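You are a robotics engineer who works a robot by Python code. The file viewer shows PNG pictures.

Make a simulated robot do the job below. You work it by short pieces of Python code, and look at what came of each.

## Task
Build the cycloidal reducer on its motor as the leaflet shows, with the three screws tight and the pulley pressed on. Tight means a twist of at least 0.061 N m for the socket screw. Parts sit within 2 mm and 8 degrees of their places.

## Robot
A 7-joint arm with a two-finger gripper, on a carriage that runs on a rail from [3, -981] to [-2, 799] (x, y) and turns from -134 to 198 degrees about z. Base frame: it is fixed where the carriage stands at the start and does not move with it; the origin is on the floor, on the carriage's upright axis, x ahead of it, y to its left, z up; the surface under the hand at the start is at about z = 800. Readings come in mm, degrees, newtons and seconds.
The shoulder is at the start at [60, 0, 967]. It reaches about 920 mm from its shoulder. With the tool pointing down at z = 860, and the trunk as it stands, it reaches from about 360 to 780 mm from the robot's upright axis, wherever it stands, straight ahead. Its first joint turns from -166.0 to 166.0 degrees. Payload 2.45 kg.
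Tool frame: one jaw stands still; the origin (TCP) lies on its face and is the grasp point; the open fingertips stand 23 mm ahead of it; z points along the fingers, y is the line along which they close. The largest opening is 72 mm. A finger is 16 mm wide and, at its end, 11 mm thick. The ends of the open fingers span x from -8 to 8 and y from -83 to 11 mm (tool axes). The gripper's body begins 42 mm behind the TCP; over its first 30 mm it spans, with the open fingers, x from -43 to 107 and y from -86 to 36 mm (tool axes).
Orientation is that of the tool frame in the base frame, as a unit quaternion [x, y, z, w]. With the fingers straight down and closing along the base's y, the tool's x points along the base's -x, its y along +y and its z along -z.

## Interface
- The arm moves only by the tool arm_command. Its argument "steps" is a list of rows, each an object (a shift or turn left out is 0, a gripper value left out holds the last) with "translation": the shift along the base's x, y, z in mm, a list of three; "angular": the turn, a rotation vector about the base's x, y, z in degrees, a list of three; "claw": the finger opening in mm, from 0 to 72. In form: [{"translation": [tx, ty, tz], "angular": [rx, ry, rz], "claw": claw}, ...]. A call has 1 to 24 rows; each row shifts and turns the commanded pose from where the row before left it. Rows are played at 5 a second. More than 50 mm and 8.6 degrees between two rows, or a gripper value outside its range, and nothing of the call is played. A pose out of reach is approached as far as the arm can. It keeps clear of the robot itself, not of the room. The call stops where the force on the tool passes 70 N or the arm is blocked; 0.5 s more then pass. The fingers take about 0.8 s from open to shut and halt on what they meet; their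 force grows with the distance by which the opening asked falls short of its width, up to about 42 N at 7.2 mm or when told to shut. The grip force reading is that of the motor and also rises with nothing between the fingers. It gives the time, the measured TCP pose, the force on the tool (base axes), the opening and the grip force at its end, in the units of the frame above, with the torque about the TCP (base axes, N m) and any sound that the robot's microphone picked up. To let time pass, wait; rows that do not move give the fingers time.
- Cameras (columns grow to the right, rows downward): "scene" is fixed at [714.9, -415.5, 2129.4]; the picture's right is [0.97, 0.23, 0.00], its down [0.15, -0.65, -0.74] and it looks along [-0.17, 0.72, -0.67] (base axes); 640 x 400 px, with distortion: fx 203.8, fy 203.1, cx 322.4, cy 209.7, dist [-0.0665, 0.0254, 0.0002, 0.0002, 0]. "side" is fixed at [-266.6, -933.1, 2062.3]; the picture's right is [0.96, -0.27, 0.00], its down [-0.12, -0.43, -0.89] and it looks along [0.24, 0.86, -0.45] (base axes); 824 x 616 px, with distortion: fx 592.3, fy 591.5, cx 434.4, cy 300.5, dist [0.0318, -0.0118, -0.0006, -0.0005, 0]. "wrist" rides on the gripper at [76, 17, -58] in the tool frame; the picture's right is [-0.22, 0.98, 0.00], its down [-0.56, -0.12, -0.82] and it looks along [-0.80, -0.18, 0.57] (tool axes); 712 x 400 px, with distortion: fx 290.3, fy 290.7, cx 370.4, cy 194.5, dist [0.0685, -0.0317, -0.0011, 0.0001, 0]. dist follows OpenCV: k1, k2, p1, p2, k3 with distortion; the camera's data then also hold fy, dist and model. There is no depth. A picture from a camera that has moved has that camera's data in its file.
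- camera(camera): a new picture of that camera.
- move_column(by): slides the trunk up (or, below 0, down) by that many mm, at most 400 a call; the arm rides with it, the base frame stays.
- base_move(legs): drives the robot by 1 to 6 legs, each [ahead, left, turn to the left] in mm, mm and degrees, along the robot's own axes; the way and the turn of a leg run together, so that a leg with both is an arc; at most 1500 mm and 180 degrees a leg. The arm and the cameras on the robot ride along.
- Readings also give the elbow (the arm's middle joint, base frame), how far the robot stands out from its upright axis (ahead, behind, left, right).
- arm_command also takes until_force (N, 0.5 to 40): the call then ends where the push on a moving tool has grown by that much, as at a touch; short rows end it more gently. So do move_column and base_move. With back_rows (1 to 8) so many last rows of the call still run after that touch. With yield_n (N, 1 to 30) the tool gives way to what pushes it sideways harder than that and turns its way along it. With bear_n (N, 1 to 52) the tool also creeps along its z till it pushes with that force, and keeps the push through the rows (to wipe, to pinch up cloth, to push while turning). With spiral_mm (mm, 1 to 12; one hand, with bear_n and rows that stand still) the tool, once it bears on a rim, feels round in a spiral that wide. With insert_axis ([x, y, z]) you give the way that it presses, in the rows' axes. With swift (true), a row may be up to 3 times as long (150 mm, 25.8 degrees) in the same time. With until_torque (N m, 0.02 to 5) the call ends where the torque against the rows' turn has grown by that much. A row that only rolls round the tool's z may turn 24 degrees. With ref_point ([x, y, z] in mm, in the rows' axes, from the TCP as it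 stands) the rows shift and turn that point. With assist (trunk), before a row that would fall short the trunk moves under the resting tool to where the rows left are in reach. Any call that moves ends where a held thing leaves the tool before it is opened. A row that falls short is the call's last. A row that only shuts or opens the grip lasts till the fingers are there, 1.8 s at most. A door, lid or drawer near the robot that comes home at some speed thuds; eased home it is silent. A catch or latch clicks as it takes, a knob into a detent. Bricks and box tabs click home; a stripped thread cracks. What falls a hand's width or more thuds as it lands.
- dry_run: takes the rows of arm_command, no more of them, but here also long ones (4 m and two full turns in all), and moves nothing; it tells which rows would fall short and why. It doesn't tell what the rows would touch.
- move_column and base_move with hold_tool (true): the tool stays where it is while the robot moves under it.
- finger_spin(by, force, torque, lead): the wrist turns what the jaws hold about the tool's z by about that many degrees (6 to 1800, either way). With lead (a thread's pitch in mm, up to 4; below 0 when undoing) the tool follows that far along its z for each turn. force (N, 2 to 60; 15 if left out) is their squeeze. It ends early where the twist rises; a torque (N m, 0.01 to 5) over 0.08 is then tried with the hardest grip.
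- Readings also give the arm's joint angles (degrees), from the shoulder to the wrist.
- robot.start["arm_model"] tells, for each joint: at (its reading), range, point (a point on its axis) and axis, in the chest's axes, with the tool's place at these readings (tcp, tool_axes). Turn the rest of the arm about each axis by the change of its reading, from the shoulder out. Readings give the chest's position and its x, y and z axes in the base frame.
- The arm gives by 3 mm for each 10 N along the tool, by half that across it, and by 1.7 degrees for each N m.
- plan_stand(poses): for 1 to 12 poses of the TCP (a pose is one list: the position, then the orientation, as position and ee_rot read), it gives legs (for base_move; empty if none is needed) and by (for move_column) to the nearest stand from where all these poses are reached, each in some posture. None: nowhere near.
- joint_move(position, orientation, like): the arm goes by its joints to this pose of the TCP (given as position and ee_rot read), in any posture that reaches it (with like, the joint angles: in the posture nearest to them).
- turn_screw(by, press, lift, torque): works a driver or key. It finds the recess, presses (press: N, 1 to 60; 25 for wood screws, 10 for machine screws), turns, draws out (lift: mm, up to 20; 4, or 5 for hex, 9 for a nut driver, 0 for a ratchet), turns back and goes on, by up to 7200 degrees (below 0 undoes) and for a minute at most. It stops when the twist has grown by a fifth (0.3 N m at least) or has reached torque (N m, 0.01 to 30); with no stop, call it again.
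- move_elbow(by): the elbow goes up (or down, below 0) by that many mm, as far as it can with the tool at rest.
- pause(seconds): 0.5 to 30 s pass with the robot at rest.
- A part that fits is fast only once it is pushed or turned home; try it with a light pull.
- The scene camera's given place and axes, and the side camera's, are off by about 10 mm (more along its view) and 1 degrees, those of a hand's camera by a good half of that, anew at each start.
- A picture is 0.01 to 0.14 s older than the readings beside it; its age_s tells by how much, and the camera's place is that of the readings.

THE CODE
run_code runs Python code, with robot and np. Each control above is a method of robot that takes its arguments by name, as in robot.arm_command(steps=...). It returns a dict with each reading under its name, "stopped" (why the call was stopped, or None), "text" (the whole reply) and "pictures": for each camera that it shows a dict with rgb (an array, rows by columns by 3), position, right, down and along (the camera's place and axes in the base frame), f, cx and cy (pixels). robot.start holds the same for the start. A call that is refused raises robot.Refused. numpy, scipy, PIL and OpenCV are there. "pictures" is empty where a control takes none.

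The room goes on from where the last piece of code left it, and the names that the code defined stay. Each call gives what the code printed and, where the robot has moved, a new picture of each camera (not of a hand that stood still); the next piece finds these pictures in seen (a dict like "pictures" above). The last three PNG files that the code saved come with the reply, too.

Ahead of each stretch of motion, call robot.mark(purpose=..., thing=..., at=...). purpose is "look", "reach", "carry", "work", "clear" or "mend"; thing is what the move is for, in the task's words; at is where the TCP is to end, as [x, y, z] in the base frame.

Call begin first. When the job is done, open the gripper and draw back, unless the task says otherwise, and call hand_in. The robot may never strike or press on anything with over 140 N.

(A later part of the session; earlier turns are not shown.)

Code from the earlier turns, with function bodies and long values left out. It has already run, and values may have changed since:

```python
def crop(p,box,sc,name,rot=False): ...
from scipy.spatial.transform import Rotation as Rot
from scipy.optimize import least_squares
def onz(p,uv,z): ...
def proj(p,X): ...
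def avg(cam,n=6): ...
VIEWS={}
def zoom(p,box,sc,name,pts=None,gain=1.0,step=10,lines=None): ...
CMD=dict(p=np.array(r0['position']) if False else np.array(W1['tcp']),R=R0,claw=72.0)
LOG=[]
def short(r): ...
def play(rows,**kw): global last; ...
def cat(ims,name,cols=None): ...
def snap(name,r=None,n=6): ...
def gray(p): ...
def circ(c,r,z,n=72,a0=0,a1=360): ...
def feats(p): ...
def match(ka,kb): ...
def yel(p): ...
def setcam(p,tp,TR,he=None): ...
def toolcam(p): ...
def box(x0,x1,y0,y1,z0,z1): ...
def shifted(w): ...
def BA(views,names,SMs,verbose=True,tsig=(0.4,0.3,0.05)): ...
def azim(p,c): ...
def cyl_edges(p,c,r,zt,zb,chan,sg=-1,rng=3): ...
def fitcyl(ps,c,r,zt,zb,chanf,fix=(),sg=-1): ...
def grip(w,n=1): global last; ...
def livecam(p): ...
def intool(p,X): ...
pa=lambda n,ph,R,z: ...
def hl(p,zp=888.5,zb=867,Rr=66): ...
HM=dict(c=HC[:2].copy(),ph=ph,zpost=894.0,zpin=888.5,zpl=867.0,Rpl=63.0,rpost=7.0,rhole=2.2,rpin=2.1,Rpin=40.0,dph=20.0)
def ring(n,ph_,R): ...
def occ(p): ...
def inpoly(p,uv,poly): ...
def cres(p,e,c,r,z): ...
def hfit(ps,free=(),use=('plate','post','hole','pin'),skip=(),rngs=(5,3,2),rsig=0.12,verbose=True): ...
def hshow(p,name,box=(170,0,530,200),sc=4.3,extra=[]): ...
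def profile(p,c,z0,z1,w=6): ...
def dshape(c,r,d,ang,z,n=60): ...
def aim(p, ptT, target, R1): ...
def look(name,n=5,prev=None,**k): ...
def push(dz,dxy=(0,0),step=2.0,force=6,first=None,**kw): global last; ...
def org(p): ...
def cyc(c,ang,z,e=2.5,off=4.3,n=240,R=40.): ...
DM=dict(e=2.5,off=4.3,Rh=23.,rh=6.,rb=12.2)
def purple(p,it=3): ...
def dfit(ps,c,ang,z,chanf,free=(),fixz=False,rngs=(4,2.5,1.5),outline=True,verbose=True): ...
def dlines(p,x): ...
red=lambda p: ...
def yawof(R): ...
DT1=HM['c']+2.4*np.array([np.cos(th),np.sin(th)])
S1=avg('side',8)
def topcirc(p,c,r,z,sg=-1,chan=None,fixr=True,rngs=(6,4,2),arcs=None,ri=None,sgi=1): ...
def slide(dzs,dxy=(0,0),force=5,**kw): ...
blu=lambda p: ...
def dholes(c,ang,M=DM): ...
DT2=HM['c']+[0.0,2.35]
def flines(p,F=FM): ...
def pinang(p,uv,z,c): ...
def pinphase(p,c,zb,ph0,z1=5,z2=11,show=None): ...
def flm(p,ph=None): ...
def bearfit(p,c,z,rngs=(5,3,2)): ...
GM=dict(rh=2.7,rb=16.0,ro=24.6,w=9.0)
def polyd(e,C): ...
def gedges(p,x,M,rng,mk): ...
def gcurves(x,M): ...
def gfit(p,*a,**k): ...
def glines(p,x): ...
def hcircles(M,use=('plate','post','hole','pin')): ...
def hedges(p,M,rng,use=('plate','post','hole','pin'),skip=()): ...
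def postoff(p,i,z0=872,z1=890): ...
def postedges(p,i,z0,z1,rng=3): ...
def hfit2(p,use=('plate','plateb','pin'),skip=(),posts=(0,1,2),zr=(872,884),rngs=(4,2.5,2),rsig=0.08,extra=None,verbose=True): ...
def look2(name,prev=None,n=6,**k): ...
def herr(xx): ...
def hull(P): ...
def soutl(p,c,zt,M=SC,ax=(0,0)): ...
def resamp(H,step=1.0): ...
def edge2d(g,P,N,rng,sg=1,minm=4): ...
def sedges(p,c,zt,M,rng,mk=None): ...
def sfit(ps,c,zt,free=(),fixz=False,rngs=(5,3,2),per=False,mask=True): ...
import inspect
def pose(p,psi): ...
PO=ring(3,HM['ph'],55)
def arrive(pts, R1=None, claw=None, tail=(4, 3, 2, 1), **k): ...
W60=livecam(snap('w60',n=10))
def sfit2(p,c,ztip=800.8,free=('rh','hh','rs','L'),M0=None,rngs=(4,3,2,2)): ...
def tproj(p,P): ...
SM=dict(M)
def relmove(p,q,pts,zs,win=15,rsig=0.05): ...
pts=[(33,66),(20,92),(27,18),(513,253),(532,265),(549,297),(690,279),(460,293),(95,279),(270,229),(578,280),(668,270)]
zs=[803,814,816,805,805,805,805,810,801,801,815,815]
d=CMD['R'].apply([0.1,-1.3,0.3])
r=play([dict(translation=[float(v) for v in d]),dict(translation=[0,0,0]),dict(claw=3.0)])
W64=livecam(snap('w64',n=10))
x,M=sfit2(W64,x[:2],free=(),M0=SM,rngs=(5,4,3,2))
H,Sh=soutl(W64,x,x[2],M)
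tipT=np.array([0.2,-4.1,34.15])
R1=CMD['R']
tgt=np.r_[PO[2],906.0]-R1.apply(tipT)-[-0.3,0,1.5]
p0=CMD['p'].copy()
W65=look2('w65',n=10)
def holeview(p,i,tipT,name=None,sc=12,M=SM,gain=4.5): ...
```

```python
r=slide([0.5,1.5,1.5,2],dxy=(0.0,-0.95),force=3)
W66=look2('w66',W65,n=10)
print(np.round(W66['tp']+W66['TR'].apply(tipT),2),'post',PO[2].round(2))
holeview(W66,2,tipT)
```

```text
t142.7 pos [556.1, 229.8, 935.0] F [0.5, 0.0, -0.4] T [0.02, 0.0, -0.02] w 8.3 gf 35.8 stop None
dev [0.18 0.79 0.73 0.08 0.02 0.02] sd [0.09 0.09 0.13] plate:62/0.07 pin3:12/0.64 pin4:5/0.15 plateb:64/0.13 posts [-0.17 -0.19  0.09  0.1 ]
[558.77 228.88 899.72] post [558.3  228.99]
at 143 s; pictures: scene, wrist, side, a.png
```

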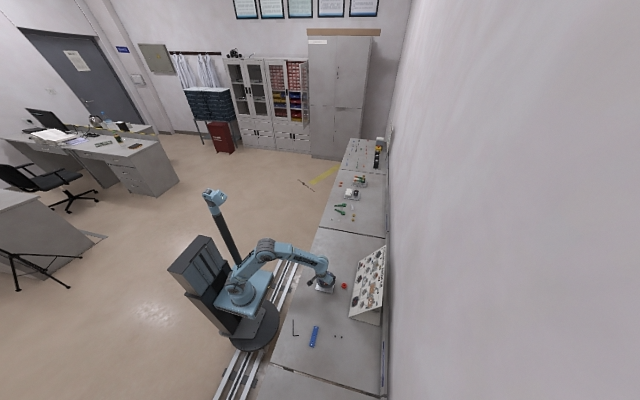

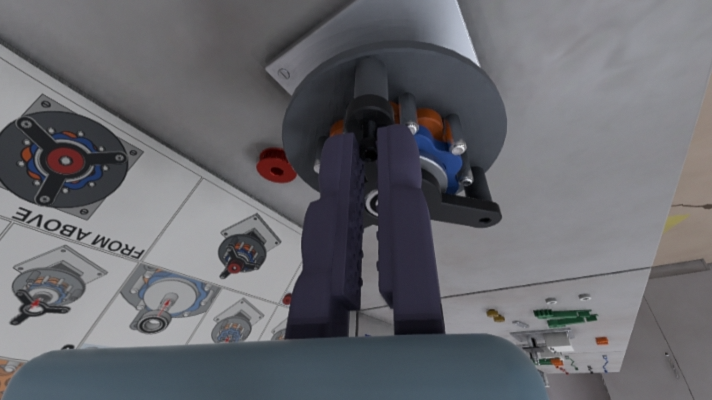

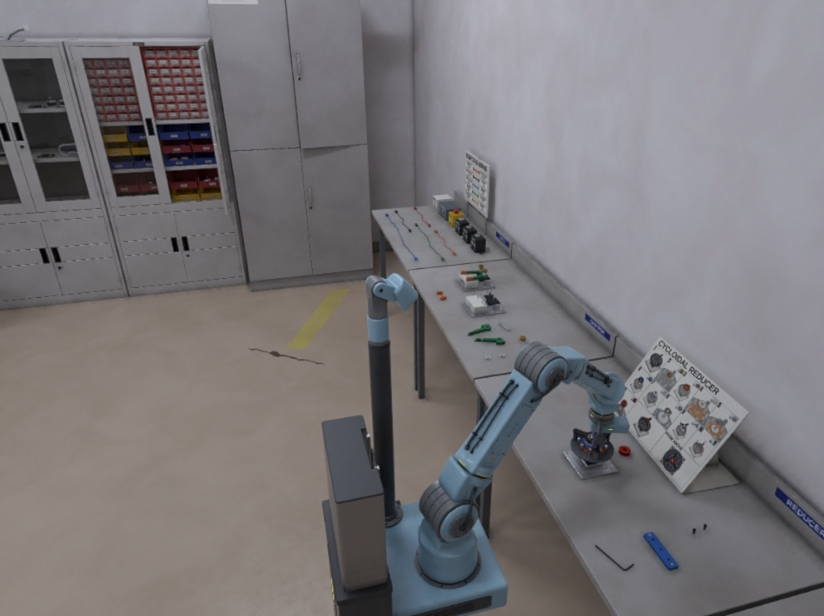

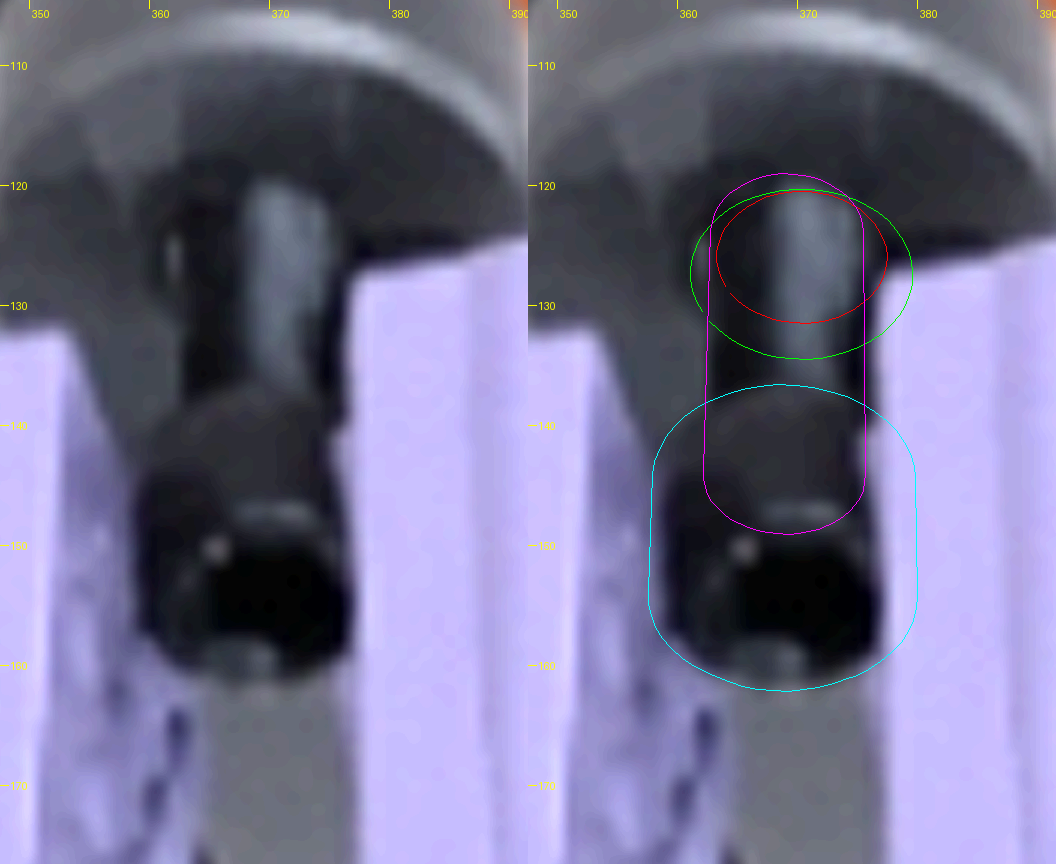

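```python
r=slide([1.5,2,1.5,1,1,1],dxy=(-0.35,0.05),force=3)
print(r['text'].split('\n')[:2])
W67=look2('w67',W66,n=10)
print(np.round(W67['tp']+W67['TR'].apply(tipT),2),'post',PO[2].round(2))
holeview(W67,2,tipT)
```

```text
t144.3 pos [554.3, 230.0, 929.8] F [0.8, -3.3, 0.4] T [-0.04, -0.05, 0.01] w 8.3 gf 35.4 stop stopped in row 6: the force on the tool changed by as much as was asked; the commanded pose now lies on the row's line, as far along as the tool got
['time: 144.3', 'position: [554.3, 230.0, 929.8]']
dev [ 0.32  0.22 -0.95  0.05 -0.01 -0.01] sd [0.09 0.08 0.14] plate:62/0.12 pin3:8/0.36 pin4:5/0.06 plateb:63/0.13 posts [-0.17 -0.18  0.02  0.09]
[558.58 228.34 894.  ] post [558.3  228.99]
at 144 s; pictures: scene, wrist, side, a.png
```

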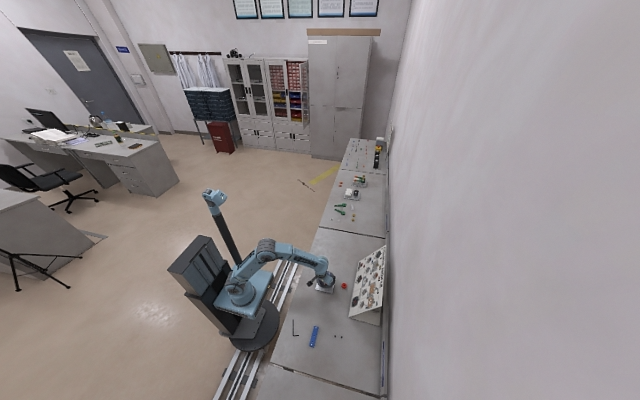

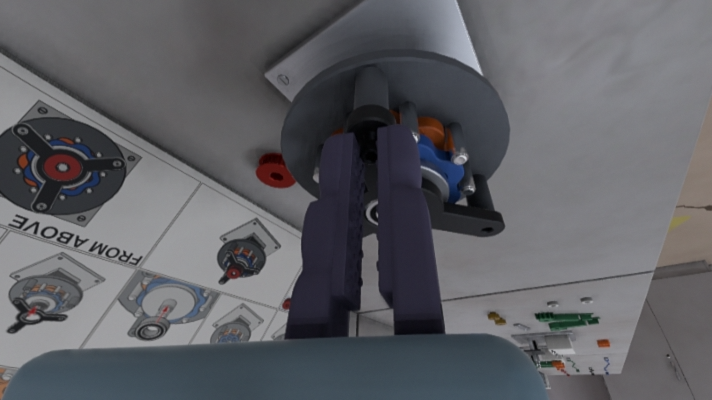

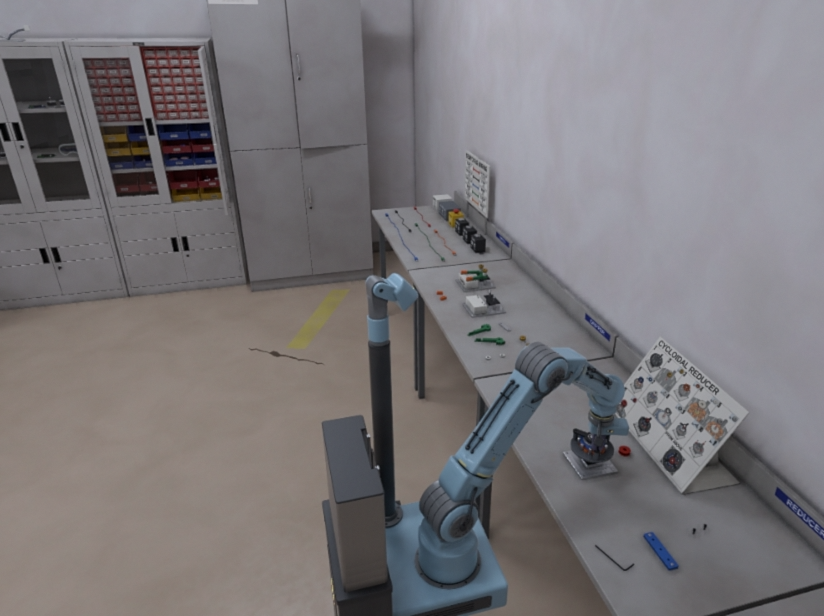

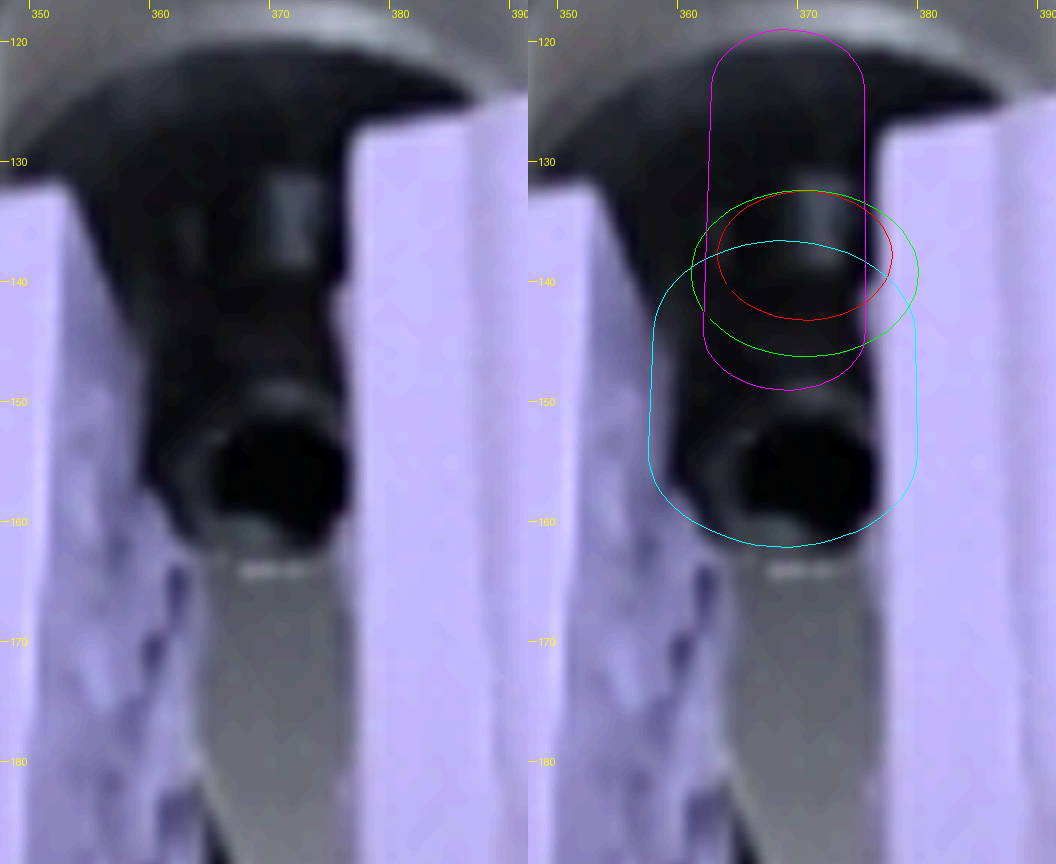

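```python
def ftmean(n=8):
    F=[];T=[]
    for i in range(n):
        r=robot.camera(camera='wrist')
        if 'contact_force' in r: F.append(r['contact_force']);T.append(r['torque'])
    if F: print('F',np.mean(F,0).round(2),np.std(F,0).round(2),'T',np.mean(T,0).round(3),np.std(T,0).round(3),'t',r['time'])
    else: print(r['text'])
ftmean()
W67b=look2('w67b',W67,n=16)
ims=[zoom(p,(350,125,390,175),11,None,gain=6) for p in (W65,W66,W67b)]
cat(ims,'a.png')
```

```text
taken
dev [ 0.32  0.22 -0.94  0.05 -0.01 -0.01] sd [0.09 0.08 0.14] plate:61/0.13 pin3:8/0.37 pin4:5/0.05 plateb:66/0.13 posts [-0.17 -0.18  0.02  0.09]
at 144 s; pictures: a.png
```

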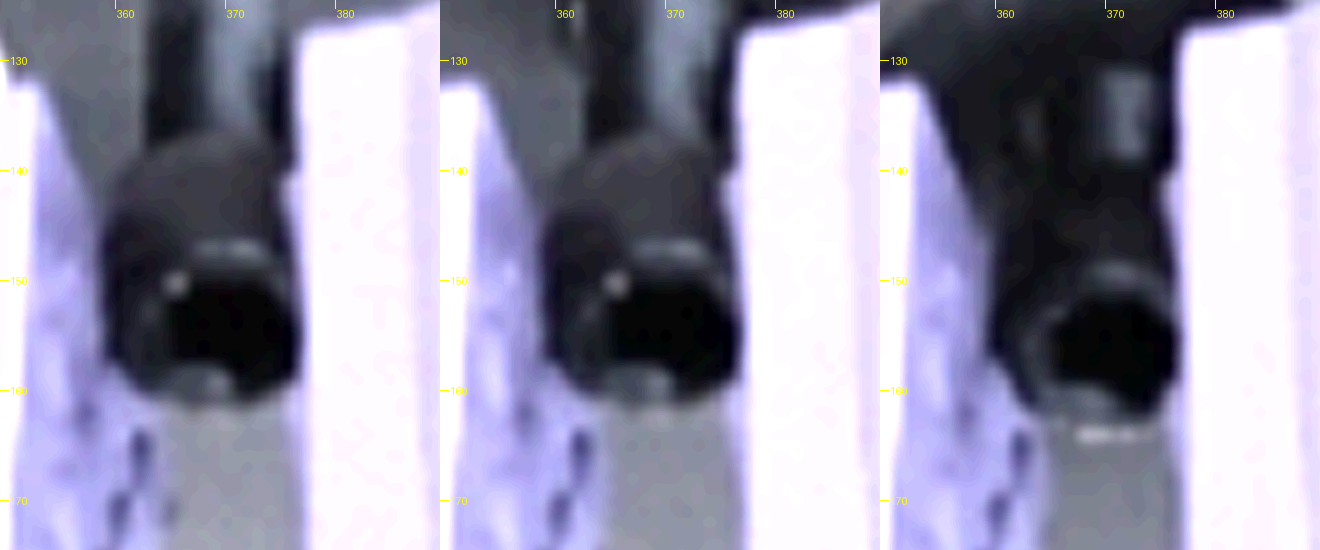

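```python
robot.mark(purpose='work',thing='socket screw',at=[float(CMD['p'][0]),float(CMD['p'][1]),926.0])
r=robot.finger_spin(by=360,force=15,torque=0.12,lead=0.6);last=r;LOG.append(r)
print(r['text'])
print(yawof(Rot.from_quat(r['ee_rot'])))
```

```text
time: 182.4
position: [557.7, 224.1, 933.2]
ee_rot: [0.844, -0.537, 0.006, 0.006]
contact_force: [-0.1, 0.1, -0.6]
torque: [0.02, 0.0, 0.01]
width: 7.2
gripper_force: 41.8
joint angles: [-61.3, 78.0, -100.2, 97.5, 34.8, 120.7, 165.3]
elbow: [280.5, 396.5, 1060.1]
trunk travel left (down, up): [-450.0, 140.0]
robot x, y, heading: [2.0, 70.3, -0.2]
stands out: [637.0, 228.0, 943.0, 1257.0]
chest position: [-0.8, 65.7, 967.2]
chest axes: [[1.0, 0.0006, 0.0], [-0.0006, 1.0, 0.0], [0.0, 0.0, 1.0]]
fingers rolled: 327.0
strokes: 5
stopped: the arm has no room for the strokes
115.06320891603896
at 182 s; pictures: scene, wrist, side
```

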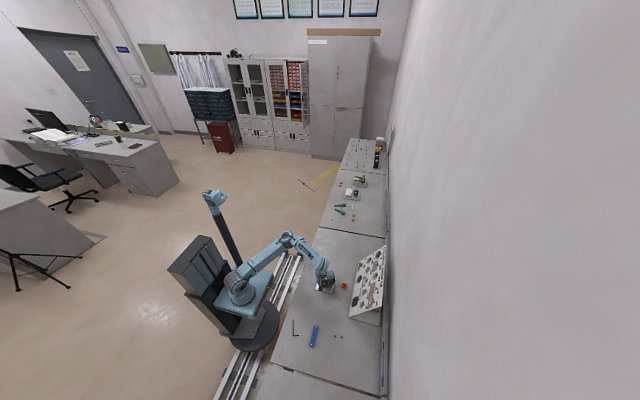

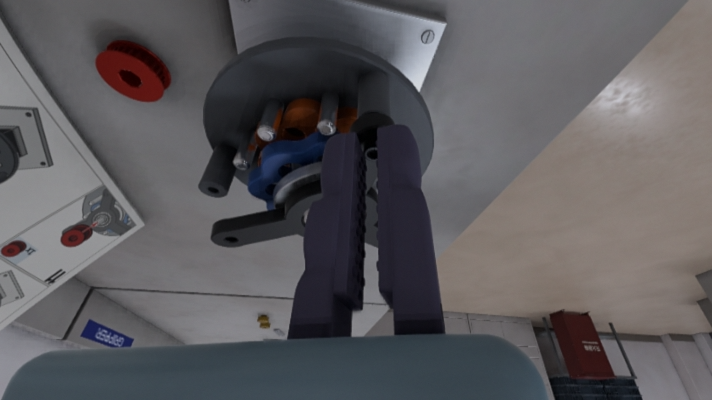

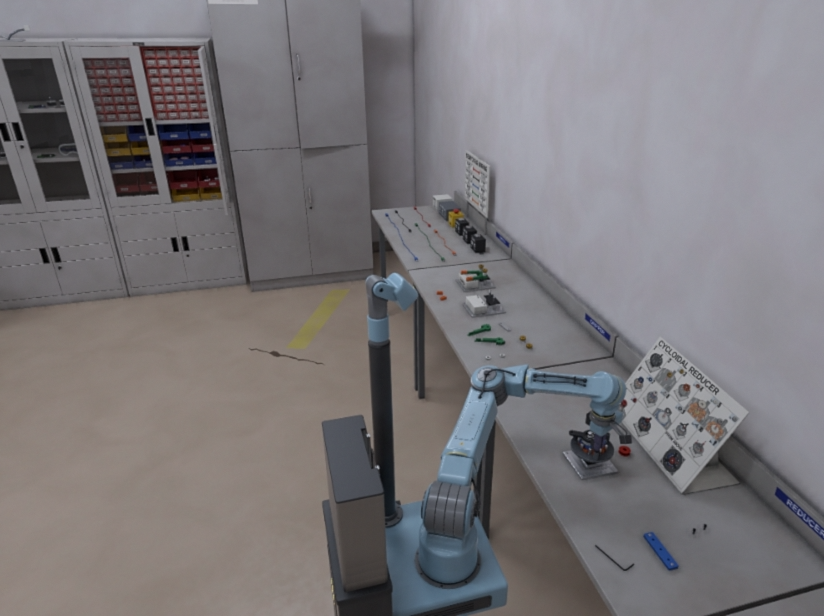

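```python
CMD['p']=np.array(r['position'],float)-[0,0,0.5];CMD['R']=Rot.from_quat(r['ee_rot']);CMD['claw']=0
W68=livecam(snap('w68',n=12))
hfit2(W68,rngs=(8,5,3,2),rsig=0.3,posts=(0,2))
zoom(W68,(180,20,460,280),4,'a.png',gain=2.2,step=20)
s2=avg('side',10); zoom(s2,(550,380,650,490),9,'b.png',gain=1.5)
s=avg('scene',10); zoom(s,(305,255,355,305),14,'c.png',gain=1.5)
```

```text
dev [-1.04  0.16 -0.1  -0.09 -0.15 -0.11] sd [0.14 0.16 0.19] plate:55/0.13 pin6:8/0.23 pin8:11/0.87 plateb:72/0.14 posts [-0.17 -0.09 -0.2  -0.12]
at 182 s; pictures: a.png, b.png, c.png
```

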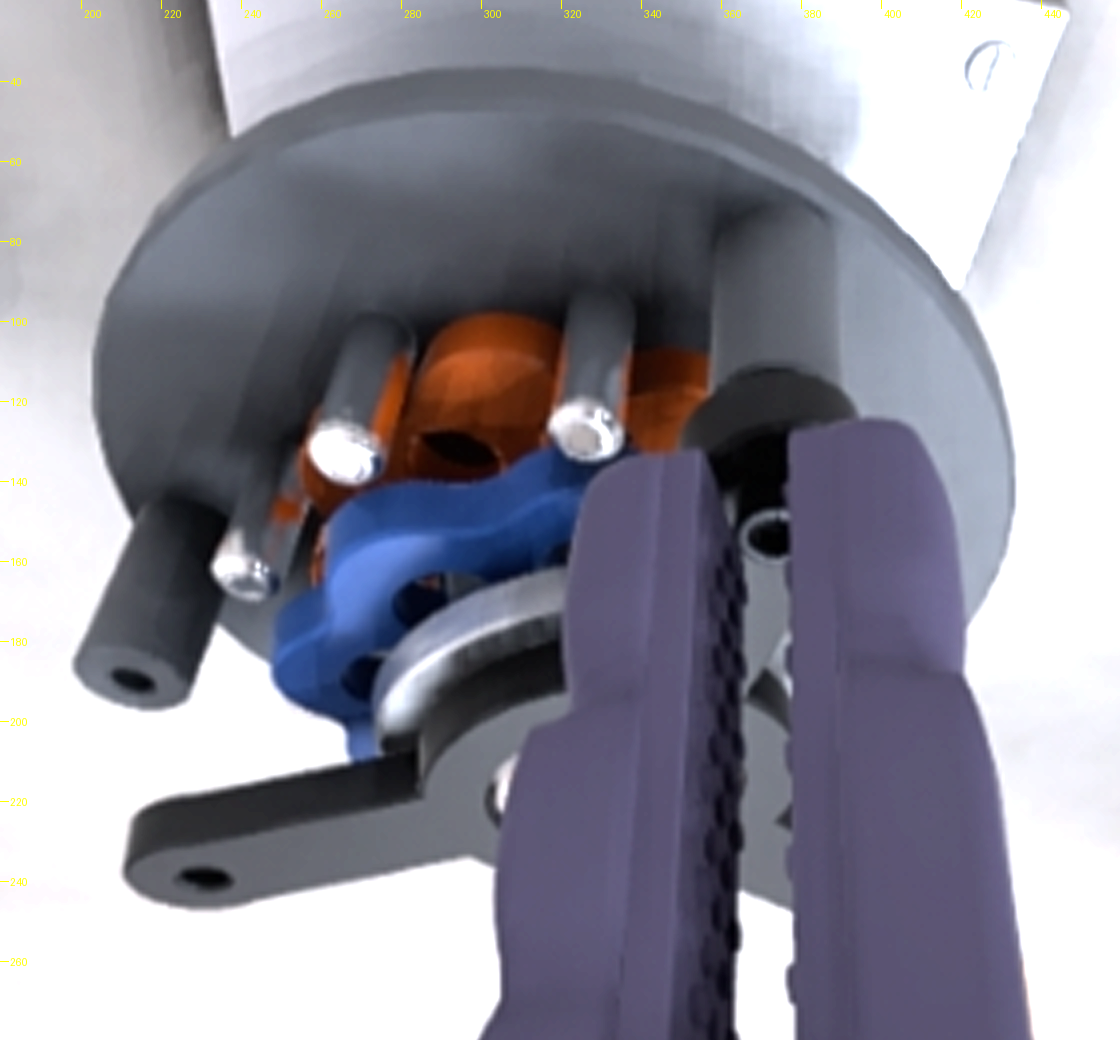

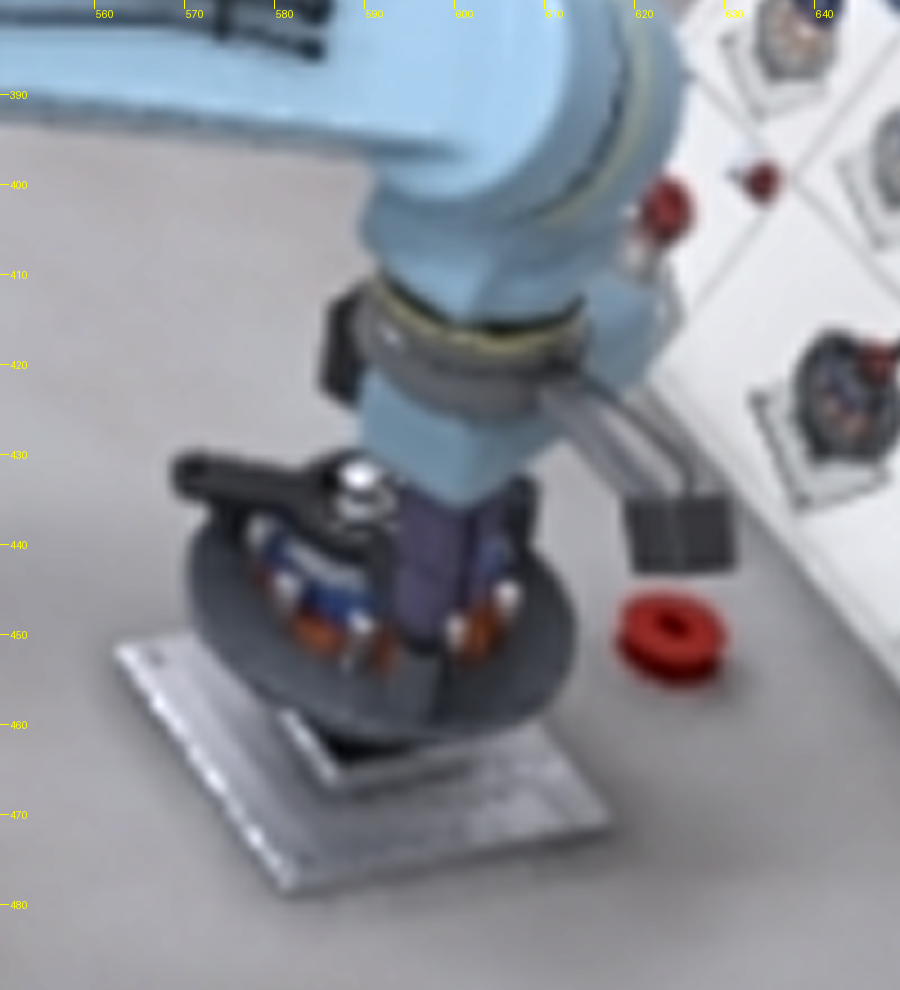

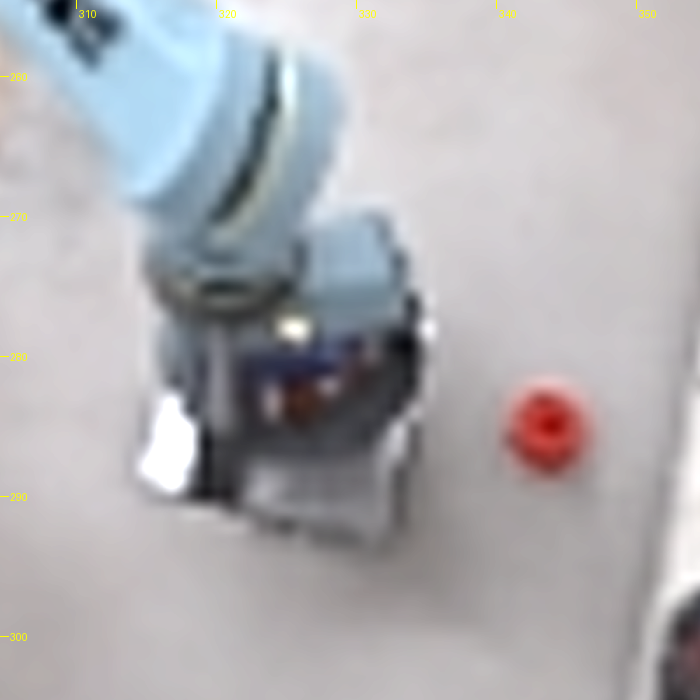

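```python
print('tp',W68['tp'].round(2),'tilt',W68['TR'].apply([0,0,1]).round(4))
print('held screw top',(W68['tp']+W68['TR'].apply([0.2,-3.6,17.5])).round(2))
for z in (902.4,905,908,911,914,917): print(z,'socket',onz(W68,(372,153.5),z).round(1),'hole0',onz(W68,(231,239),z).round(1), np.linalg.norm(onz(W68,(231,239),z)-[558.3,229,903]).round(1))
print('post0 hole',onz(W68,(213,189.5),894.4).round(1))
zoom(W68,(340,100,410,190),11,'a.png',gain=4)
zoom(W68,(235,90,345,250),7,'b.png',gain=2.6)
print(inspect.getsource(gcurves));print(GM)
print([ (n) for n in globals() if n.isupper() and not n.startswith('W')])
```

```text
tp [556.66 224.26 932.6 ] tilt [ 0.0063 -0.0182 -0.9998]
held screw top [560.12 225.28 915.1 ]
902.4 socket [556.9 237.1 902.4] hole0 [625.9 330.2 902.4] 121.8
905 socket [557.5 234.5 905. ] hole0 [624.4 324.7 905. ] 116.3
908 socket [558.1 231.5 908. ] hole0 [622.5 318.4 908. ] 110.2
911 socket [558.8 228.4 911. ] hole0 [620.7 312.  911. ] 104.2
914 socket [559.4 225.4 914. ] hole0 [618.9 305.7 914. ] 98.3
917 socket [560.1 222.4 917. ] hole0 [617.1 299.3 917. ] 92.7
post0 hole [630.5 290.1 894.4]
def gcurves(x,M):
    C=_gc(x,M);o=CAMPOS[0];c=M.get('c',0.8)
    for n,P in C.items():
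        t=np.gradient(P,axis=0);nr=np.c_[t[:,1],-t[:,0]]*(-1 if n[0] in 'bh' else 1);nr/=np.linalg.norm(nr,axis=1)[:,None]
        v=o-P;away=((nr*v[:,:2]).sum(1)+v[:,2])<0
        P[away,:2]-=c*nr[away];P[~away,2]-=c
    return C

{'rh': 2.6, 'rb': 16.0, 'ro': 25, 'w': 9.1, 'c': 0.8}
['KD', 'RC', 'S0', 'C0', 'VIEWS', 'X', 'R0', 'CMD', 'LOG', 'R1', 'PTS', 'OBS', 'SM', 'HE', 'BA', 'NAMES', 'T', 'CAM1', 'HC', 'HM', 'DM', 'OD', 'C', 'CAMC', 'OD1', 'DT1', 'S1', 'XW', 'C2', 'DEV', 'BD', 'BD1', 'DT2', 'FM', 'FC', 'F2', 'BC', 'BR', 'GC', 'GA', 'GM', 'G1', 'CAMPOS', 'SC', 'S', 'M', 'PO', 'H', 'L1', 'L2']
at 182 s; pictures: a.png, b.png
```

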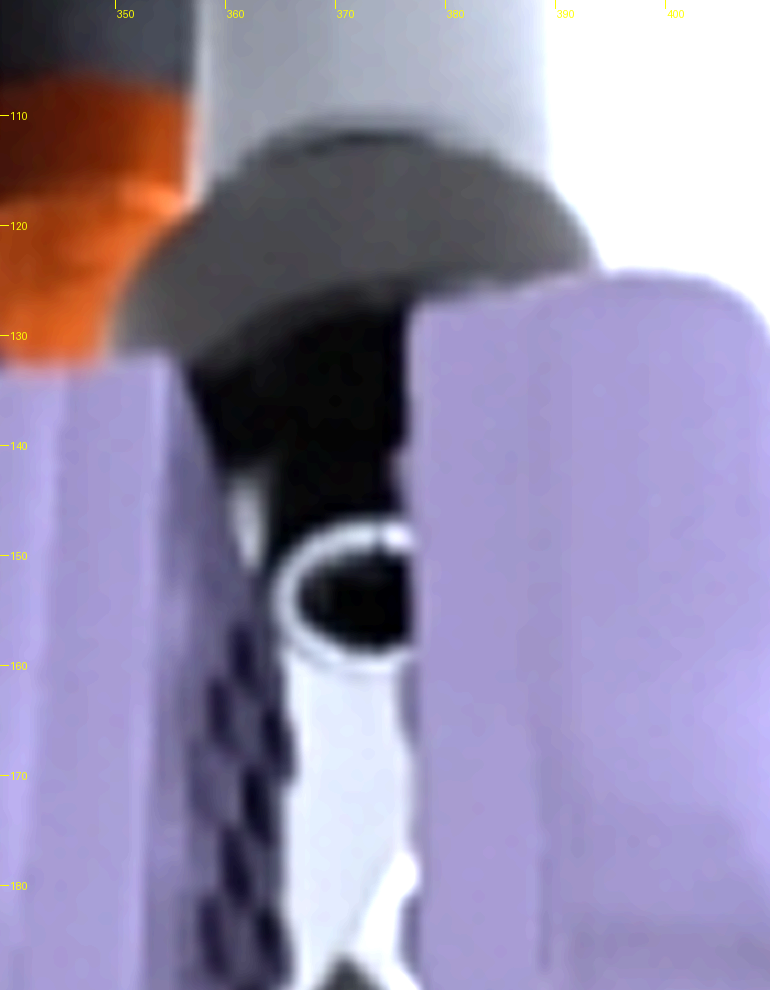

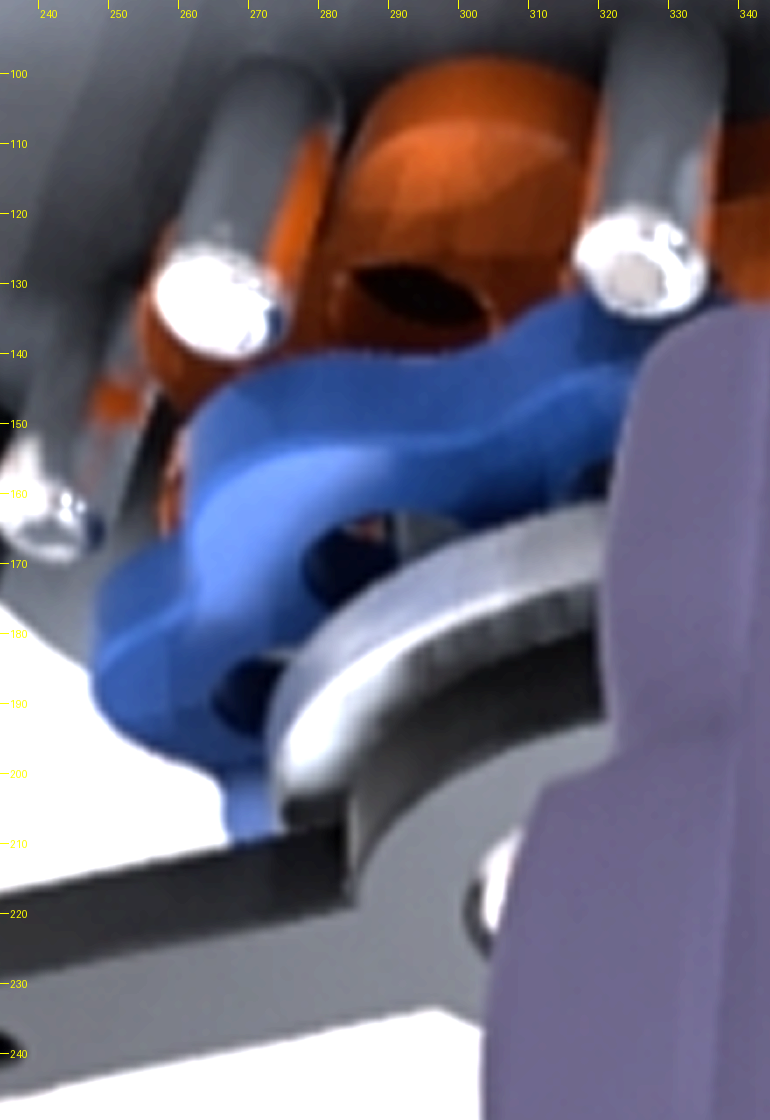

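```python
def body(x):  # x: centre (3), yaw, tilt x, tilt y
    return lambda P:(Rot.from_rotvec([x[4],x[5],0],degrees=True)*Rot.from_euler('z',x[3],degrees=True)).apply(np.array(P,float))+x[:3]
def arc(c,r,z,a0=0,a1=360,n=90):
    t=np.radians(np.linspace(a0,a1,n));return np.c_[c[0]+r*np.cos(t),c[1]+r*np.sin(t),np.full(n,z)]
def bridge_outline(z,w=9.1,ro=25):
    P=[];da=np.degrees(np.arcsin(w/ro))
    for i in range(3):
        a=120*i;u=np.array([np.cos(np.radians(a)),np.sin(np.radians(a))])
        P+=[arc(55*u,w,z,a-90,a+90,30),arc((0,0),ro,z,a+da,a+120-da,30)]
    P=np.concatenate(P);return np.r_[P,P[:1]]
HOL=[55*np.array([np.cos(np.radians(120*i)),np.sin(np.radians(120*i))]) for i in range(3)]
p=W68
top=np.array([(226,245.5),(240,246),(260,241.5),(280,237),(296,234),(302,236),(211.5,238),(216,243),(235,228.3),(260,223.5),(284,219.3),(290,210),(300,201.5),(310,196),(320,192.5),(360,131.5),(368,127),(378,124.5),(371,186),(376,193)])
bot=np.array([(236,217),(260,212),(282,207),(216,222),(290,196),(300,188.5),(310,183),(319,180),(352,123),(360,116),(372,112.3),(384,114),(391,119)])
def f(x):
    B=body(x);R=[polyd(top,proj(p,B(bridge_outline(-0.4,8.8,24.7)))),polyd(bot,proj(p,B(bridge_outline(-7.6)))),(proj(p,B([[55,0,-0.5]]))[0]-[231,239.2])*2,(B([[*HOL[2],-4]])[0][:2]-PO[2])*1.5]
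    return np.concatenate(R)
o=least_squares(f,[568,283,911,20.5,8,-2],loss='soft_l1');GB=o.x;print(GB.round(2),np.round(o.fun,1))
B=body(GB);print('holes',B([[*h,0] for h in HOL]).round(1))
L=[proj(p,B(bridge_outline(0))),proj(p,B(bridge_outline(-8))),proj(p,B(arc((0,0),16,0))),proj(p,B(arc(HOL[0],3.5,0)))]
zoom(W68,(180,60,460,280),4,'a.png',gain=2.2,step=20,lines=L)
S2=avg('side',8)
print(proj(S1,B([[0,0,12.3],[*HOL[1],0]])),proj(S1,[[*HM['c'],914.7],[*PO[1],902.4]]))
```

```text
[566.64 283.11 907.81  20.32   0.72  -9.07] [ 0.9  0.1  0.5  0.8  0.6  0.2 -0.6  0.4 -0.8 -0.5  0.2  1.6  1.7  1.
  0.4 -0.3 -0.8 -1.6  0.3 -5.6  0.5  0.4 -0.1 -0.1  1.1  1.8  1.1  0.8
 -0.2 -0.1  0.1  0.3  0.5  1.1 -0.2 -0.2 -0. ]
holes [[617.6 302.2 916.2]
 [524.8 318.3 901.6]
 [557.6 228.9 905.7]]
[[592.67892041 434.64695272]
 [574.12124785 434.45221604]] [[596.52687795 435.80089068]
 [578.38449602 432.36586362]]
at 182 s; pictures: a.png
```

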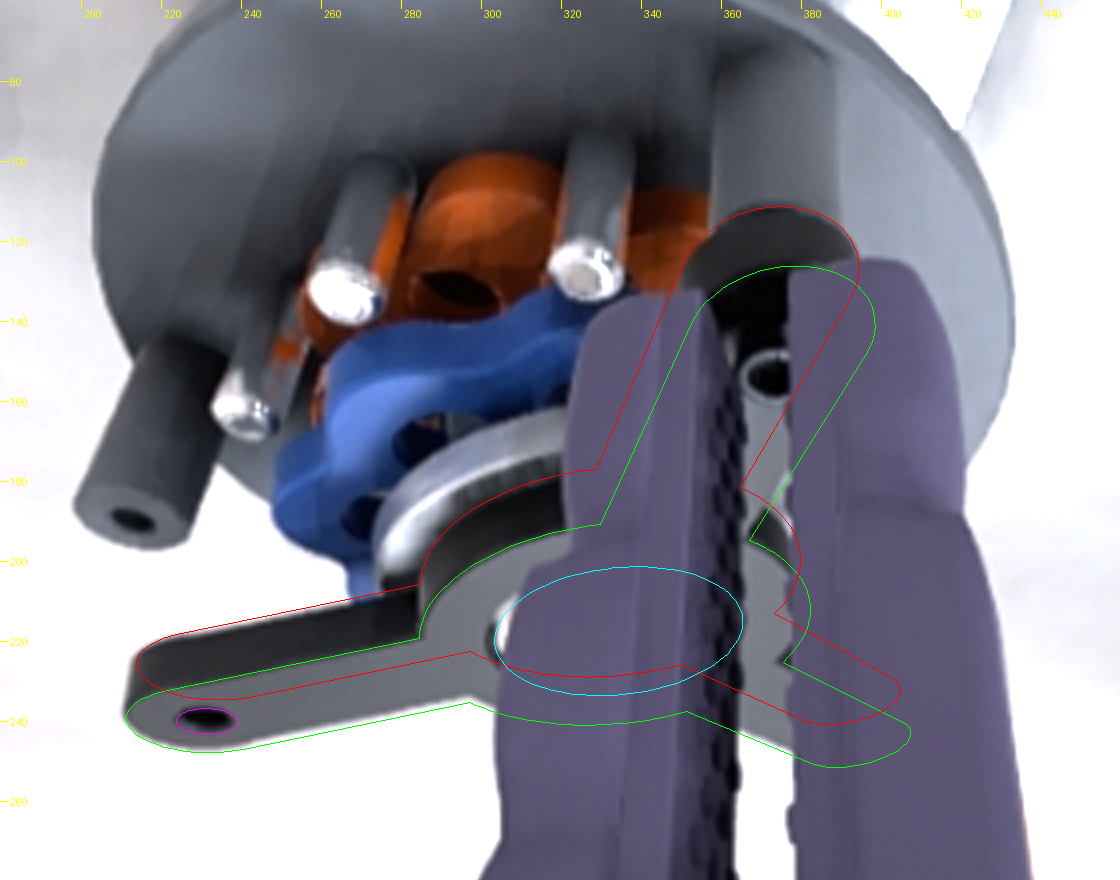

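```python
zoom(W68,(235,90,345,220),9,'b.png',gain=3.0,step=5)
# orange disc as seated before
for nm in ('w19','w31','w39','w40','w45','w46'): print(nm,[k for k in VIEWS[nm].keys() if k not in ('rgb','position','right','down','along','f','fy','cx','cy','dist','model','age_s')])
L=[proj(p,cyc(DT1,a,z,DM['e'],DM['off'])) for a,z in ((0,874.1),)]
for ang in np.arange(-20,26,5):
    pass
ox=dfit([VIEWS['w32']],DT1,0,874.1,red,rngs=(6,4,2)) if False else None
zoom(VIEWS['w40'],(220,0,520,260),3.5,'a.png',gain=2,step=20)
```

```text
w19 ['tcp', 'q', 'width', 'cmd', 'tp', 'TR', 'g', 'occ', 'E']
w31 ['tcp', 'q', 'width', 'cmd', 'tp', 'TR', 'g', 'occ', 'E']
w39 ['tcp', 'q', 'width', 'cmd', 'tp', 'TR', 'g', 'occ', 'E']
w40 ['tcp', 'q', 'width', 'cmd', 'tp', 'TR', 'g', 'occ', 'E']
w45 ['tcp', 'q', 'width', 'cmd', 'tp', 'TR', 'g', 'occ', 'E']
w46 ['tcp', 'q', 'width', 'cmd', 'tp', 'TR', 'g', 'occ', 'E']
at 182 s; pictures: b.png, a.png
```

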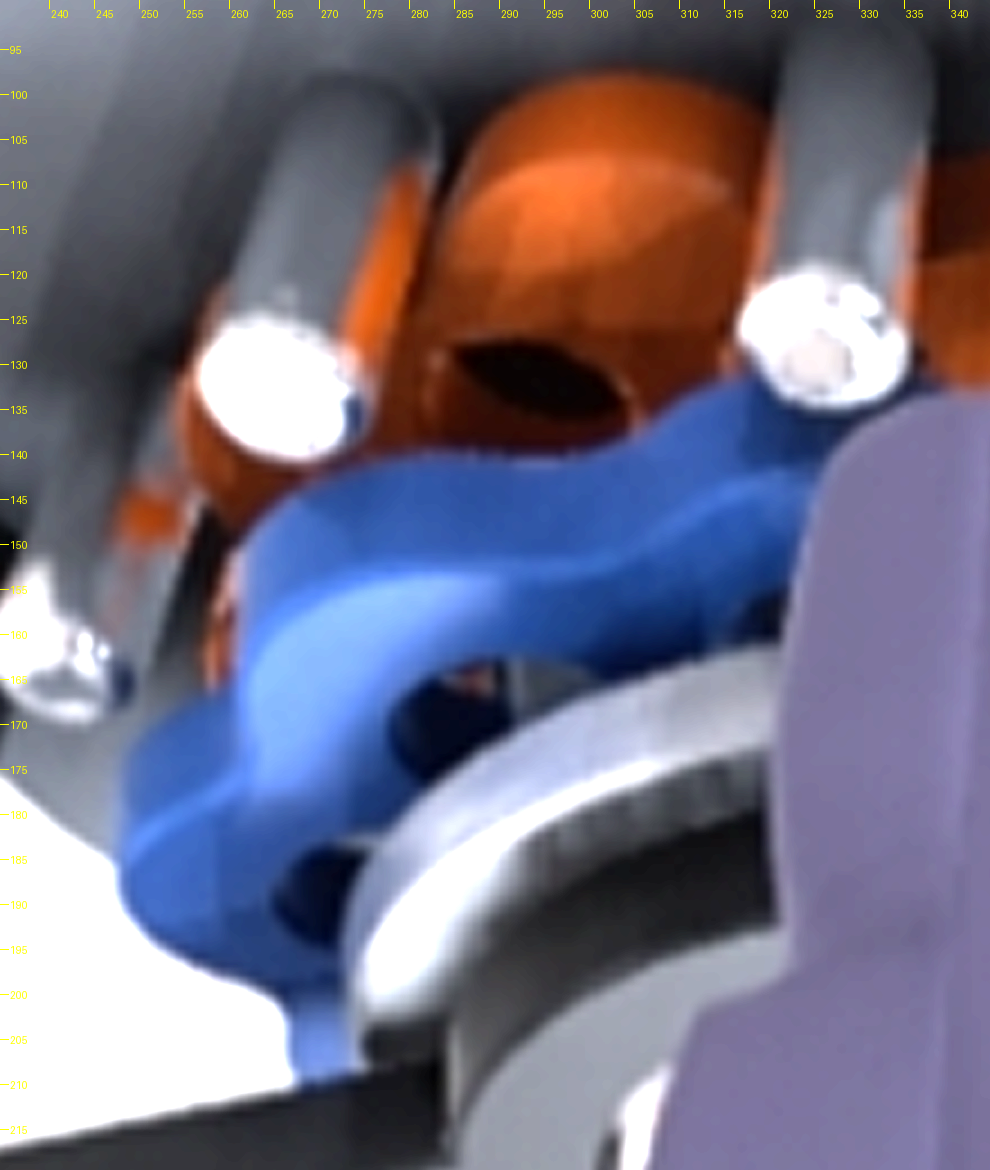

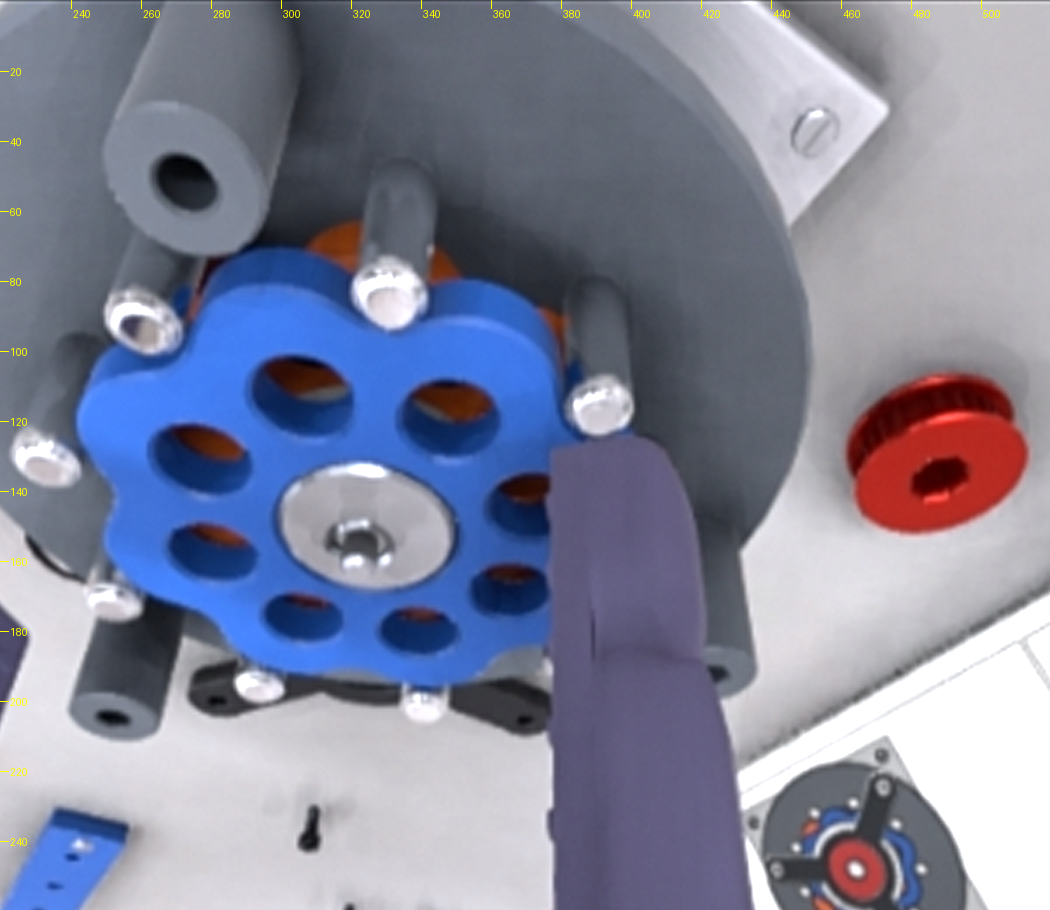

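```python
W40=VIEWS['w40']
best=None
for a in np.arange(0,45,5):
    try:
        xx=dfit([W40],DT2,a,882.5,blu,verbose=False)
        print(a,xx.round(2))
    except Exception as e: pass
otop=np.array([(248,183),(254,179.5),(260,176),(262,170),(263,161),(268,156),(275,153.7),(285,153),(295,153),(303,151.5),(309,147.5),(315,144),(322,142.5),(249,191),(255,196.5),(263,199.5),(266,203),(266.5,208)])
obot=np.array([(250,171.5),(255,168),(263,146.5),(270,142.3),(280,140.3),(290,140.6),(300,140),(307,137),(313,133.3),(318,131.5)])
h1=np.array([(277.7,170),(281,165.5),(287,162.7),(294,162.3),(299,163.5),(279,174),(282,176)])
h2=np.array([(265,189),(268,185),(273,183),(266.5,193),(271,194.5)])
h3=np.array([(314.5,160),(317,157),(320.5,155)])
def fd(x):
    B=body(x);C=cyc((0,0),0,0,DM['e'],DM['off'],360);C=np.r_[C,C[:1]]
    R=[polyd(otop,proj(p,B(C))),polyd(obot,proj(p,B(C-[0,0,7])))]
    Hs=[proj(p,B(arc(h,DM['rh'],0,n=40))) for h in dholes((0,0),0)]
    for h in (h1,h2,h3):
        k=np.argmin([np.linalg.norm(Hh.mean(0)-h.mean(0)) for Hh in Hs]);R.append(polyd(h,Hs[k]))
    return np.concatenate(R)
res=[]
for a in np.arange(0,45,7.5):
    o=least_squares(fd,[574,283,888,a,0,-10],loss='soft_l1');res.append((o.cost,o.x));print(round(o.cost,1),o.x.round(2))
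DB=min(res,key=lambda t:t[0])[1]
ftop=np.array([(275,199),(279,191),(287,183),(297,177),(308,173),(319,170.5)])
fbot=np.array([(273,194),(276,184),(284,175.5),(294,169),(306,164),(319,161)])
def ff(x):
    B=body(np.r_[x[:3],0,x[3:]]);ax=B([[0,0,1]])[0]-x[:3];t=(GB[2]-4-x[2])/ax[2];cb=x[:3]+ax*t;gb=body(GB)([[0,0,-4]])[0]
    return np.r_[polyd(ftop,proj(p,B(arc((0,0),29,-0.4)))),polyd(fbot,proj(p,B(arc((0,0),29,-4.2)))),(cb-gb)[:2]/1.0,(x[3:]-GB[4:])/4]
o=least_squares(ff,[569,283,895,0,-9],loss='soft_l1');FB=np.r_[o.x[:3],0,o.x[3:]];print('flange',FB.round(2),o.fun.round(1))
B=body(DB);C=cyc((0,0),0,0,DM['e'],DM['off'],360)
L=[proj(p,B(C)),proj(p,B(C-[0,0,7])),proj(p,body(FB)(arc((0,0),29,0))),proj(p,body(FB)(arc((0,0),29,-4.5)))]+[proj(p,B(arc(h,DM['rh'],0,n=40))) for h in dholes((0,0),0)]
zoom(W68,(220,90,420,240),5,'a.png',gain=2.6,step=20,lines=L)
```

```text
0 [576.49 285.21   1.35 884.89]
5 [576.12 284.83   6.85 884.59]
10 [576.24 284.56  12.62 885.13]
15 [576.2  285.4   16.09 886.86]
20 [576.79 283.2   22.12 879.69]
25 [576.47 286.33  29.55 886.59]
30 [576.28 286.68  30.17 886.86]
35 [576.34 284.98  30.53 885.08]
40 [576.34 284.86  34.68 885.14]
7.4 [575.64 284.37 888.2  -23.43  -3.38 -11.17]
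7.4 [575.63 284.35 888.22  21.59  -3.4  -11.17]
7.4 [575.64 284.38 888.2   21.58  -3.38 -11.17]
7.4 [575.63 284.36 888.22  21.59  -3.38 -11.16]
7.4 [575.63 284.34 888.23  21.59  -3.39 -11.15]
7.4 [575.63 284.36 888.22  21.58  -3.39 -11.16]
flange [570.04 281.7  894.54   0.    -7.8  -16.18] [ 0.7  1.1  0.6  0.4  0.8  1.5 -0.5 -0.7 -1.  -1.2 -1.2 -0.5  0.1 -0.2
 -2.1 -1.8]
at 182 s; pictures: a.png
```

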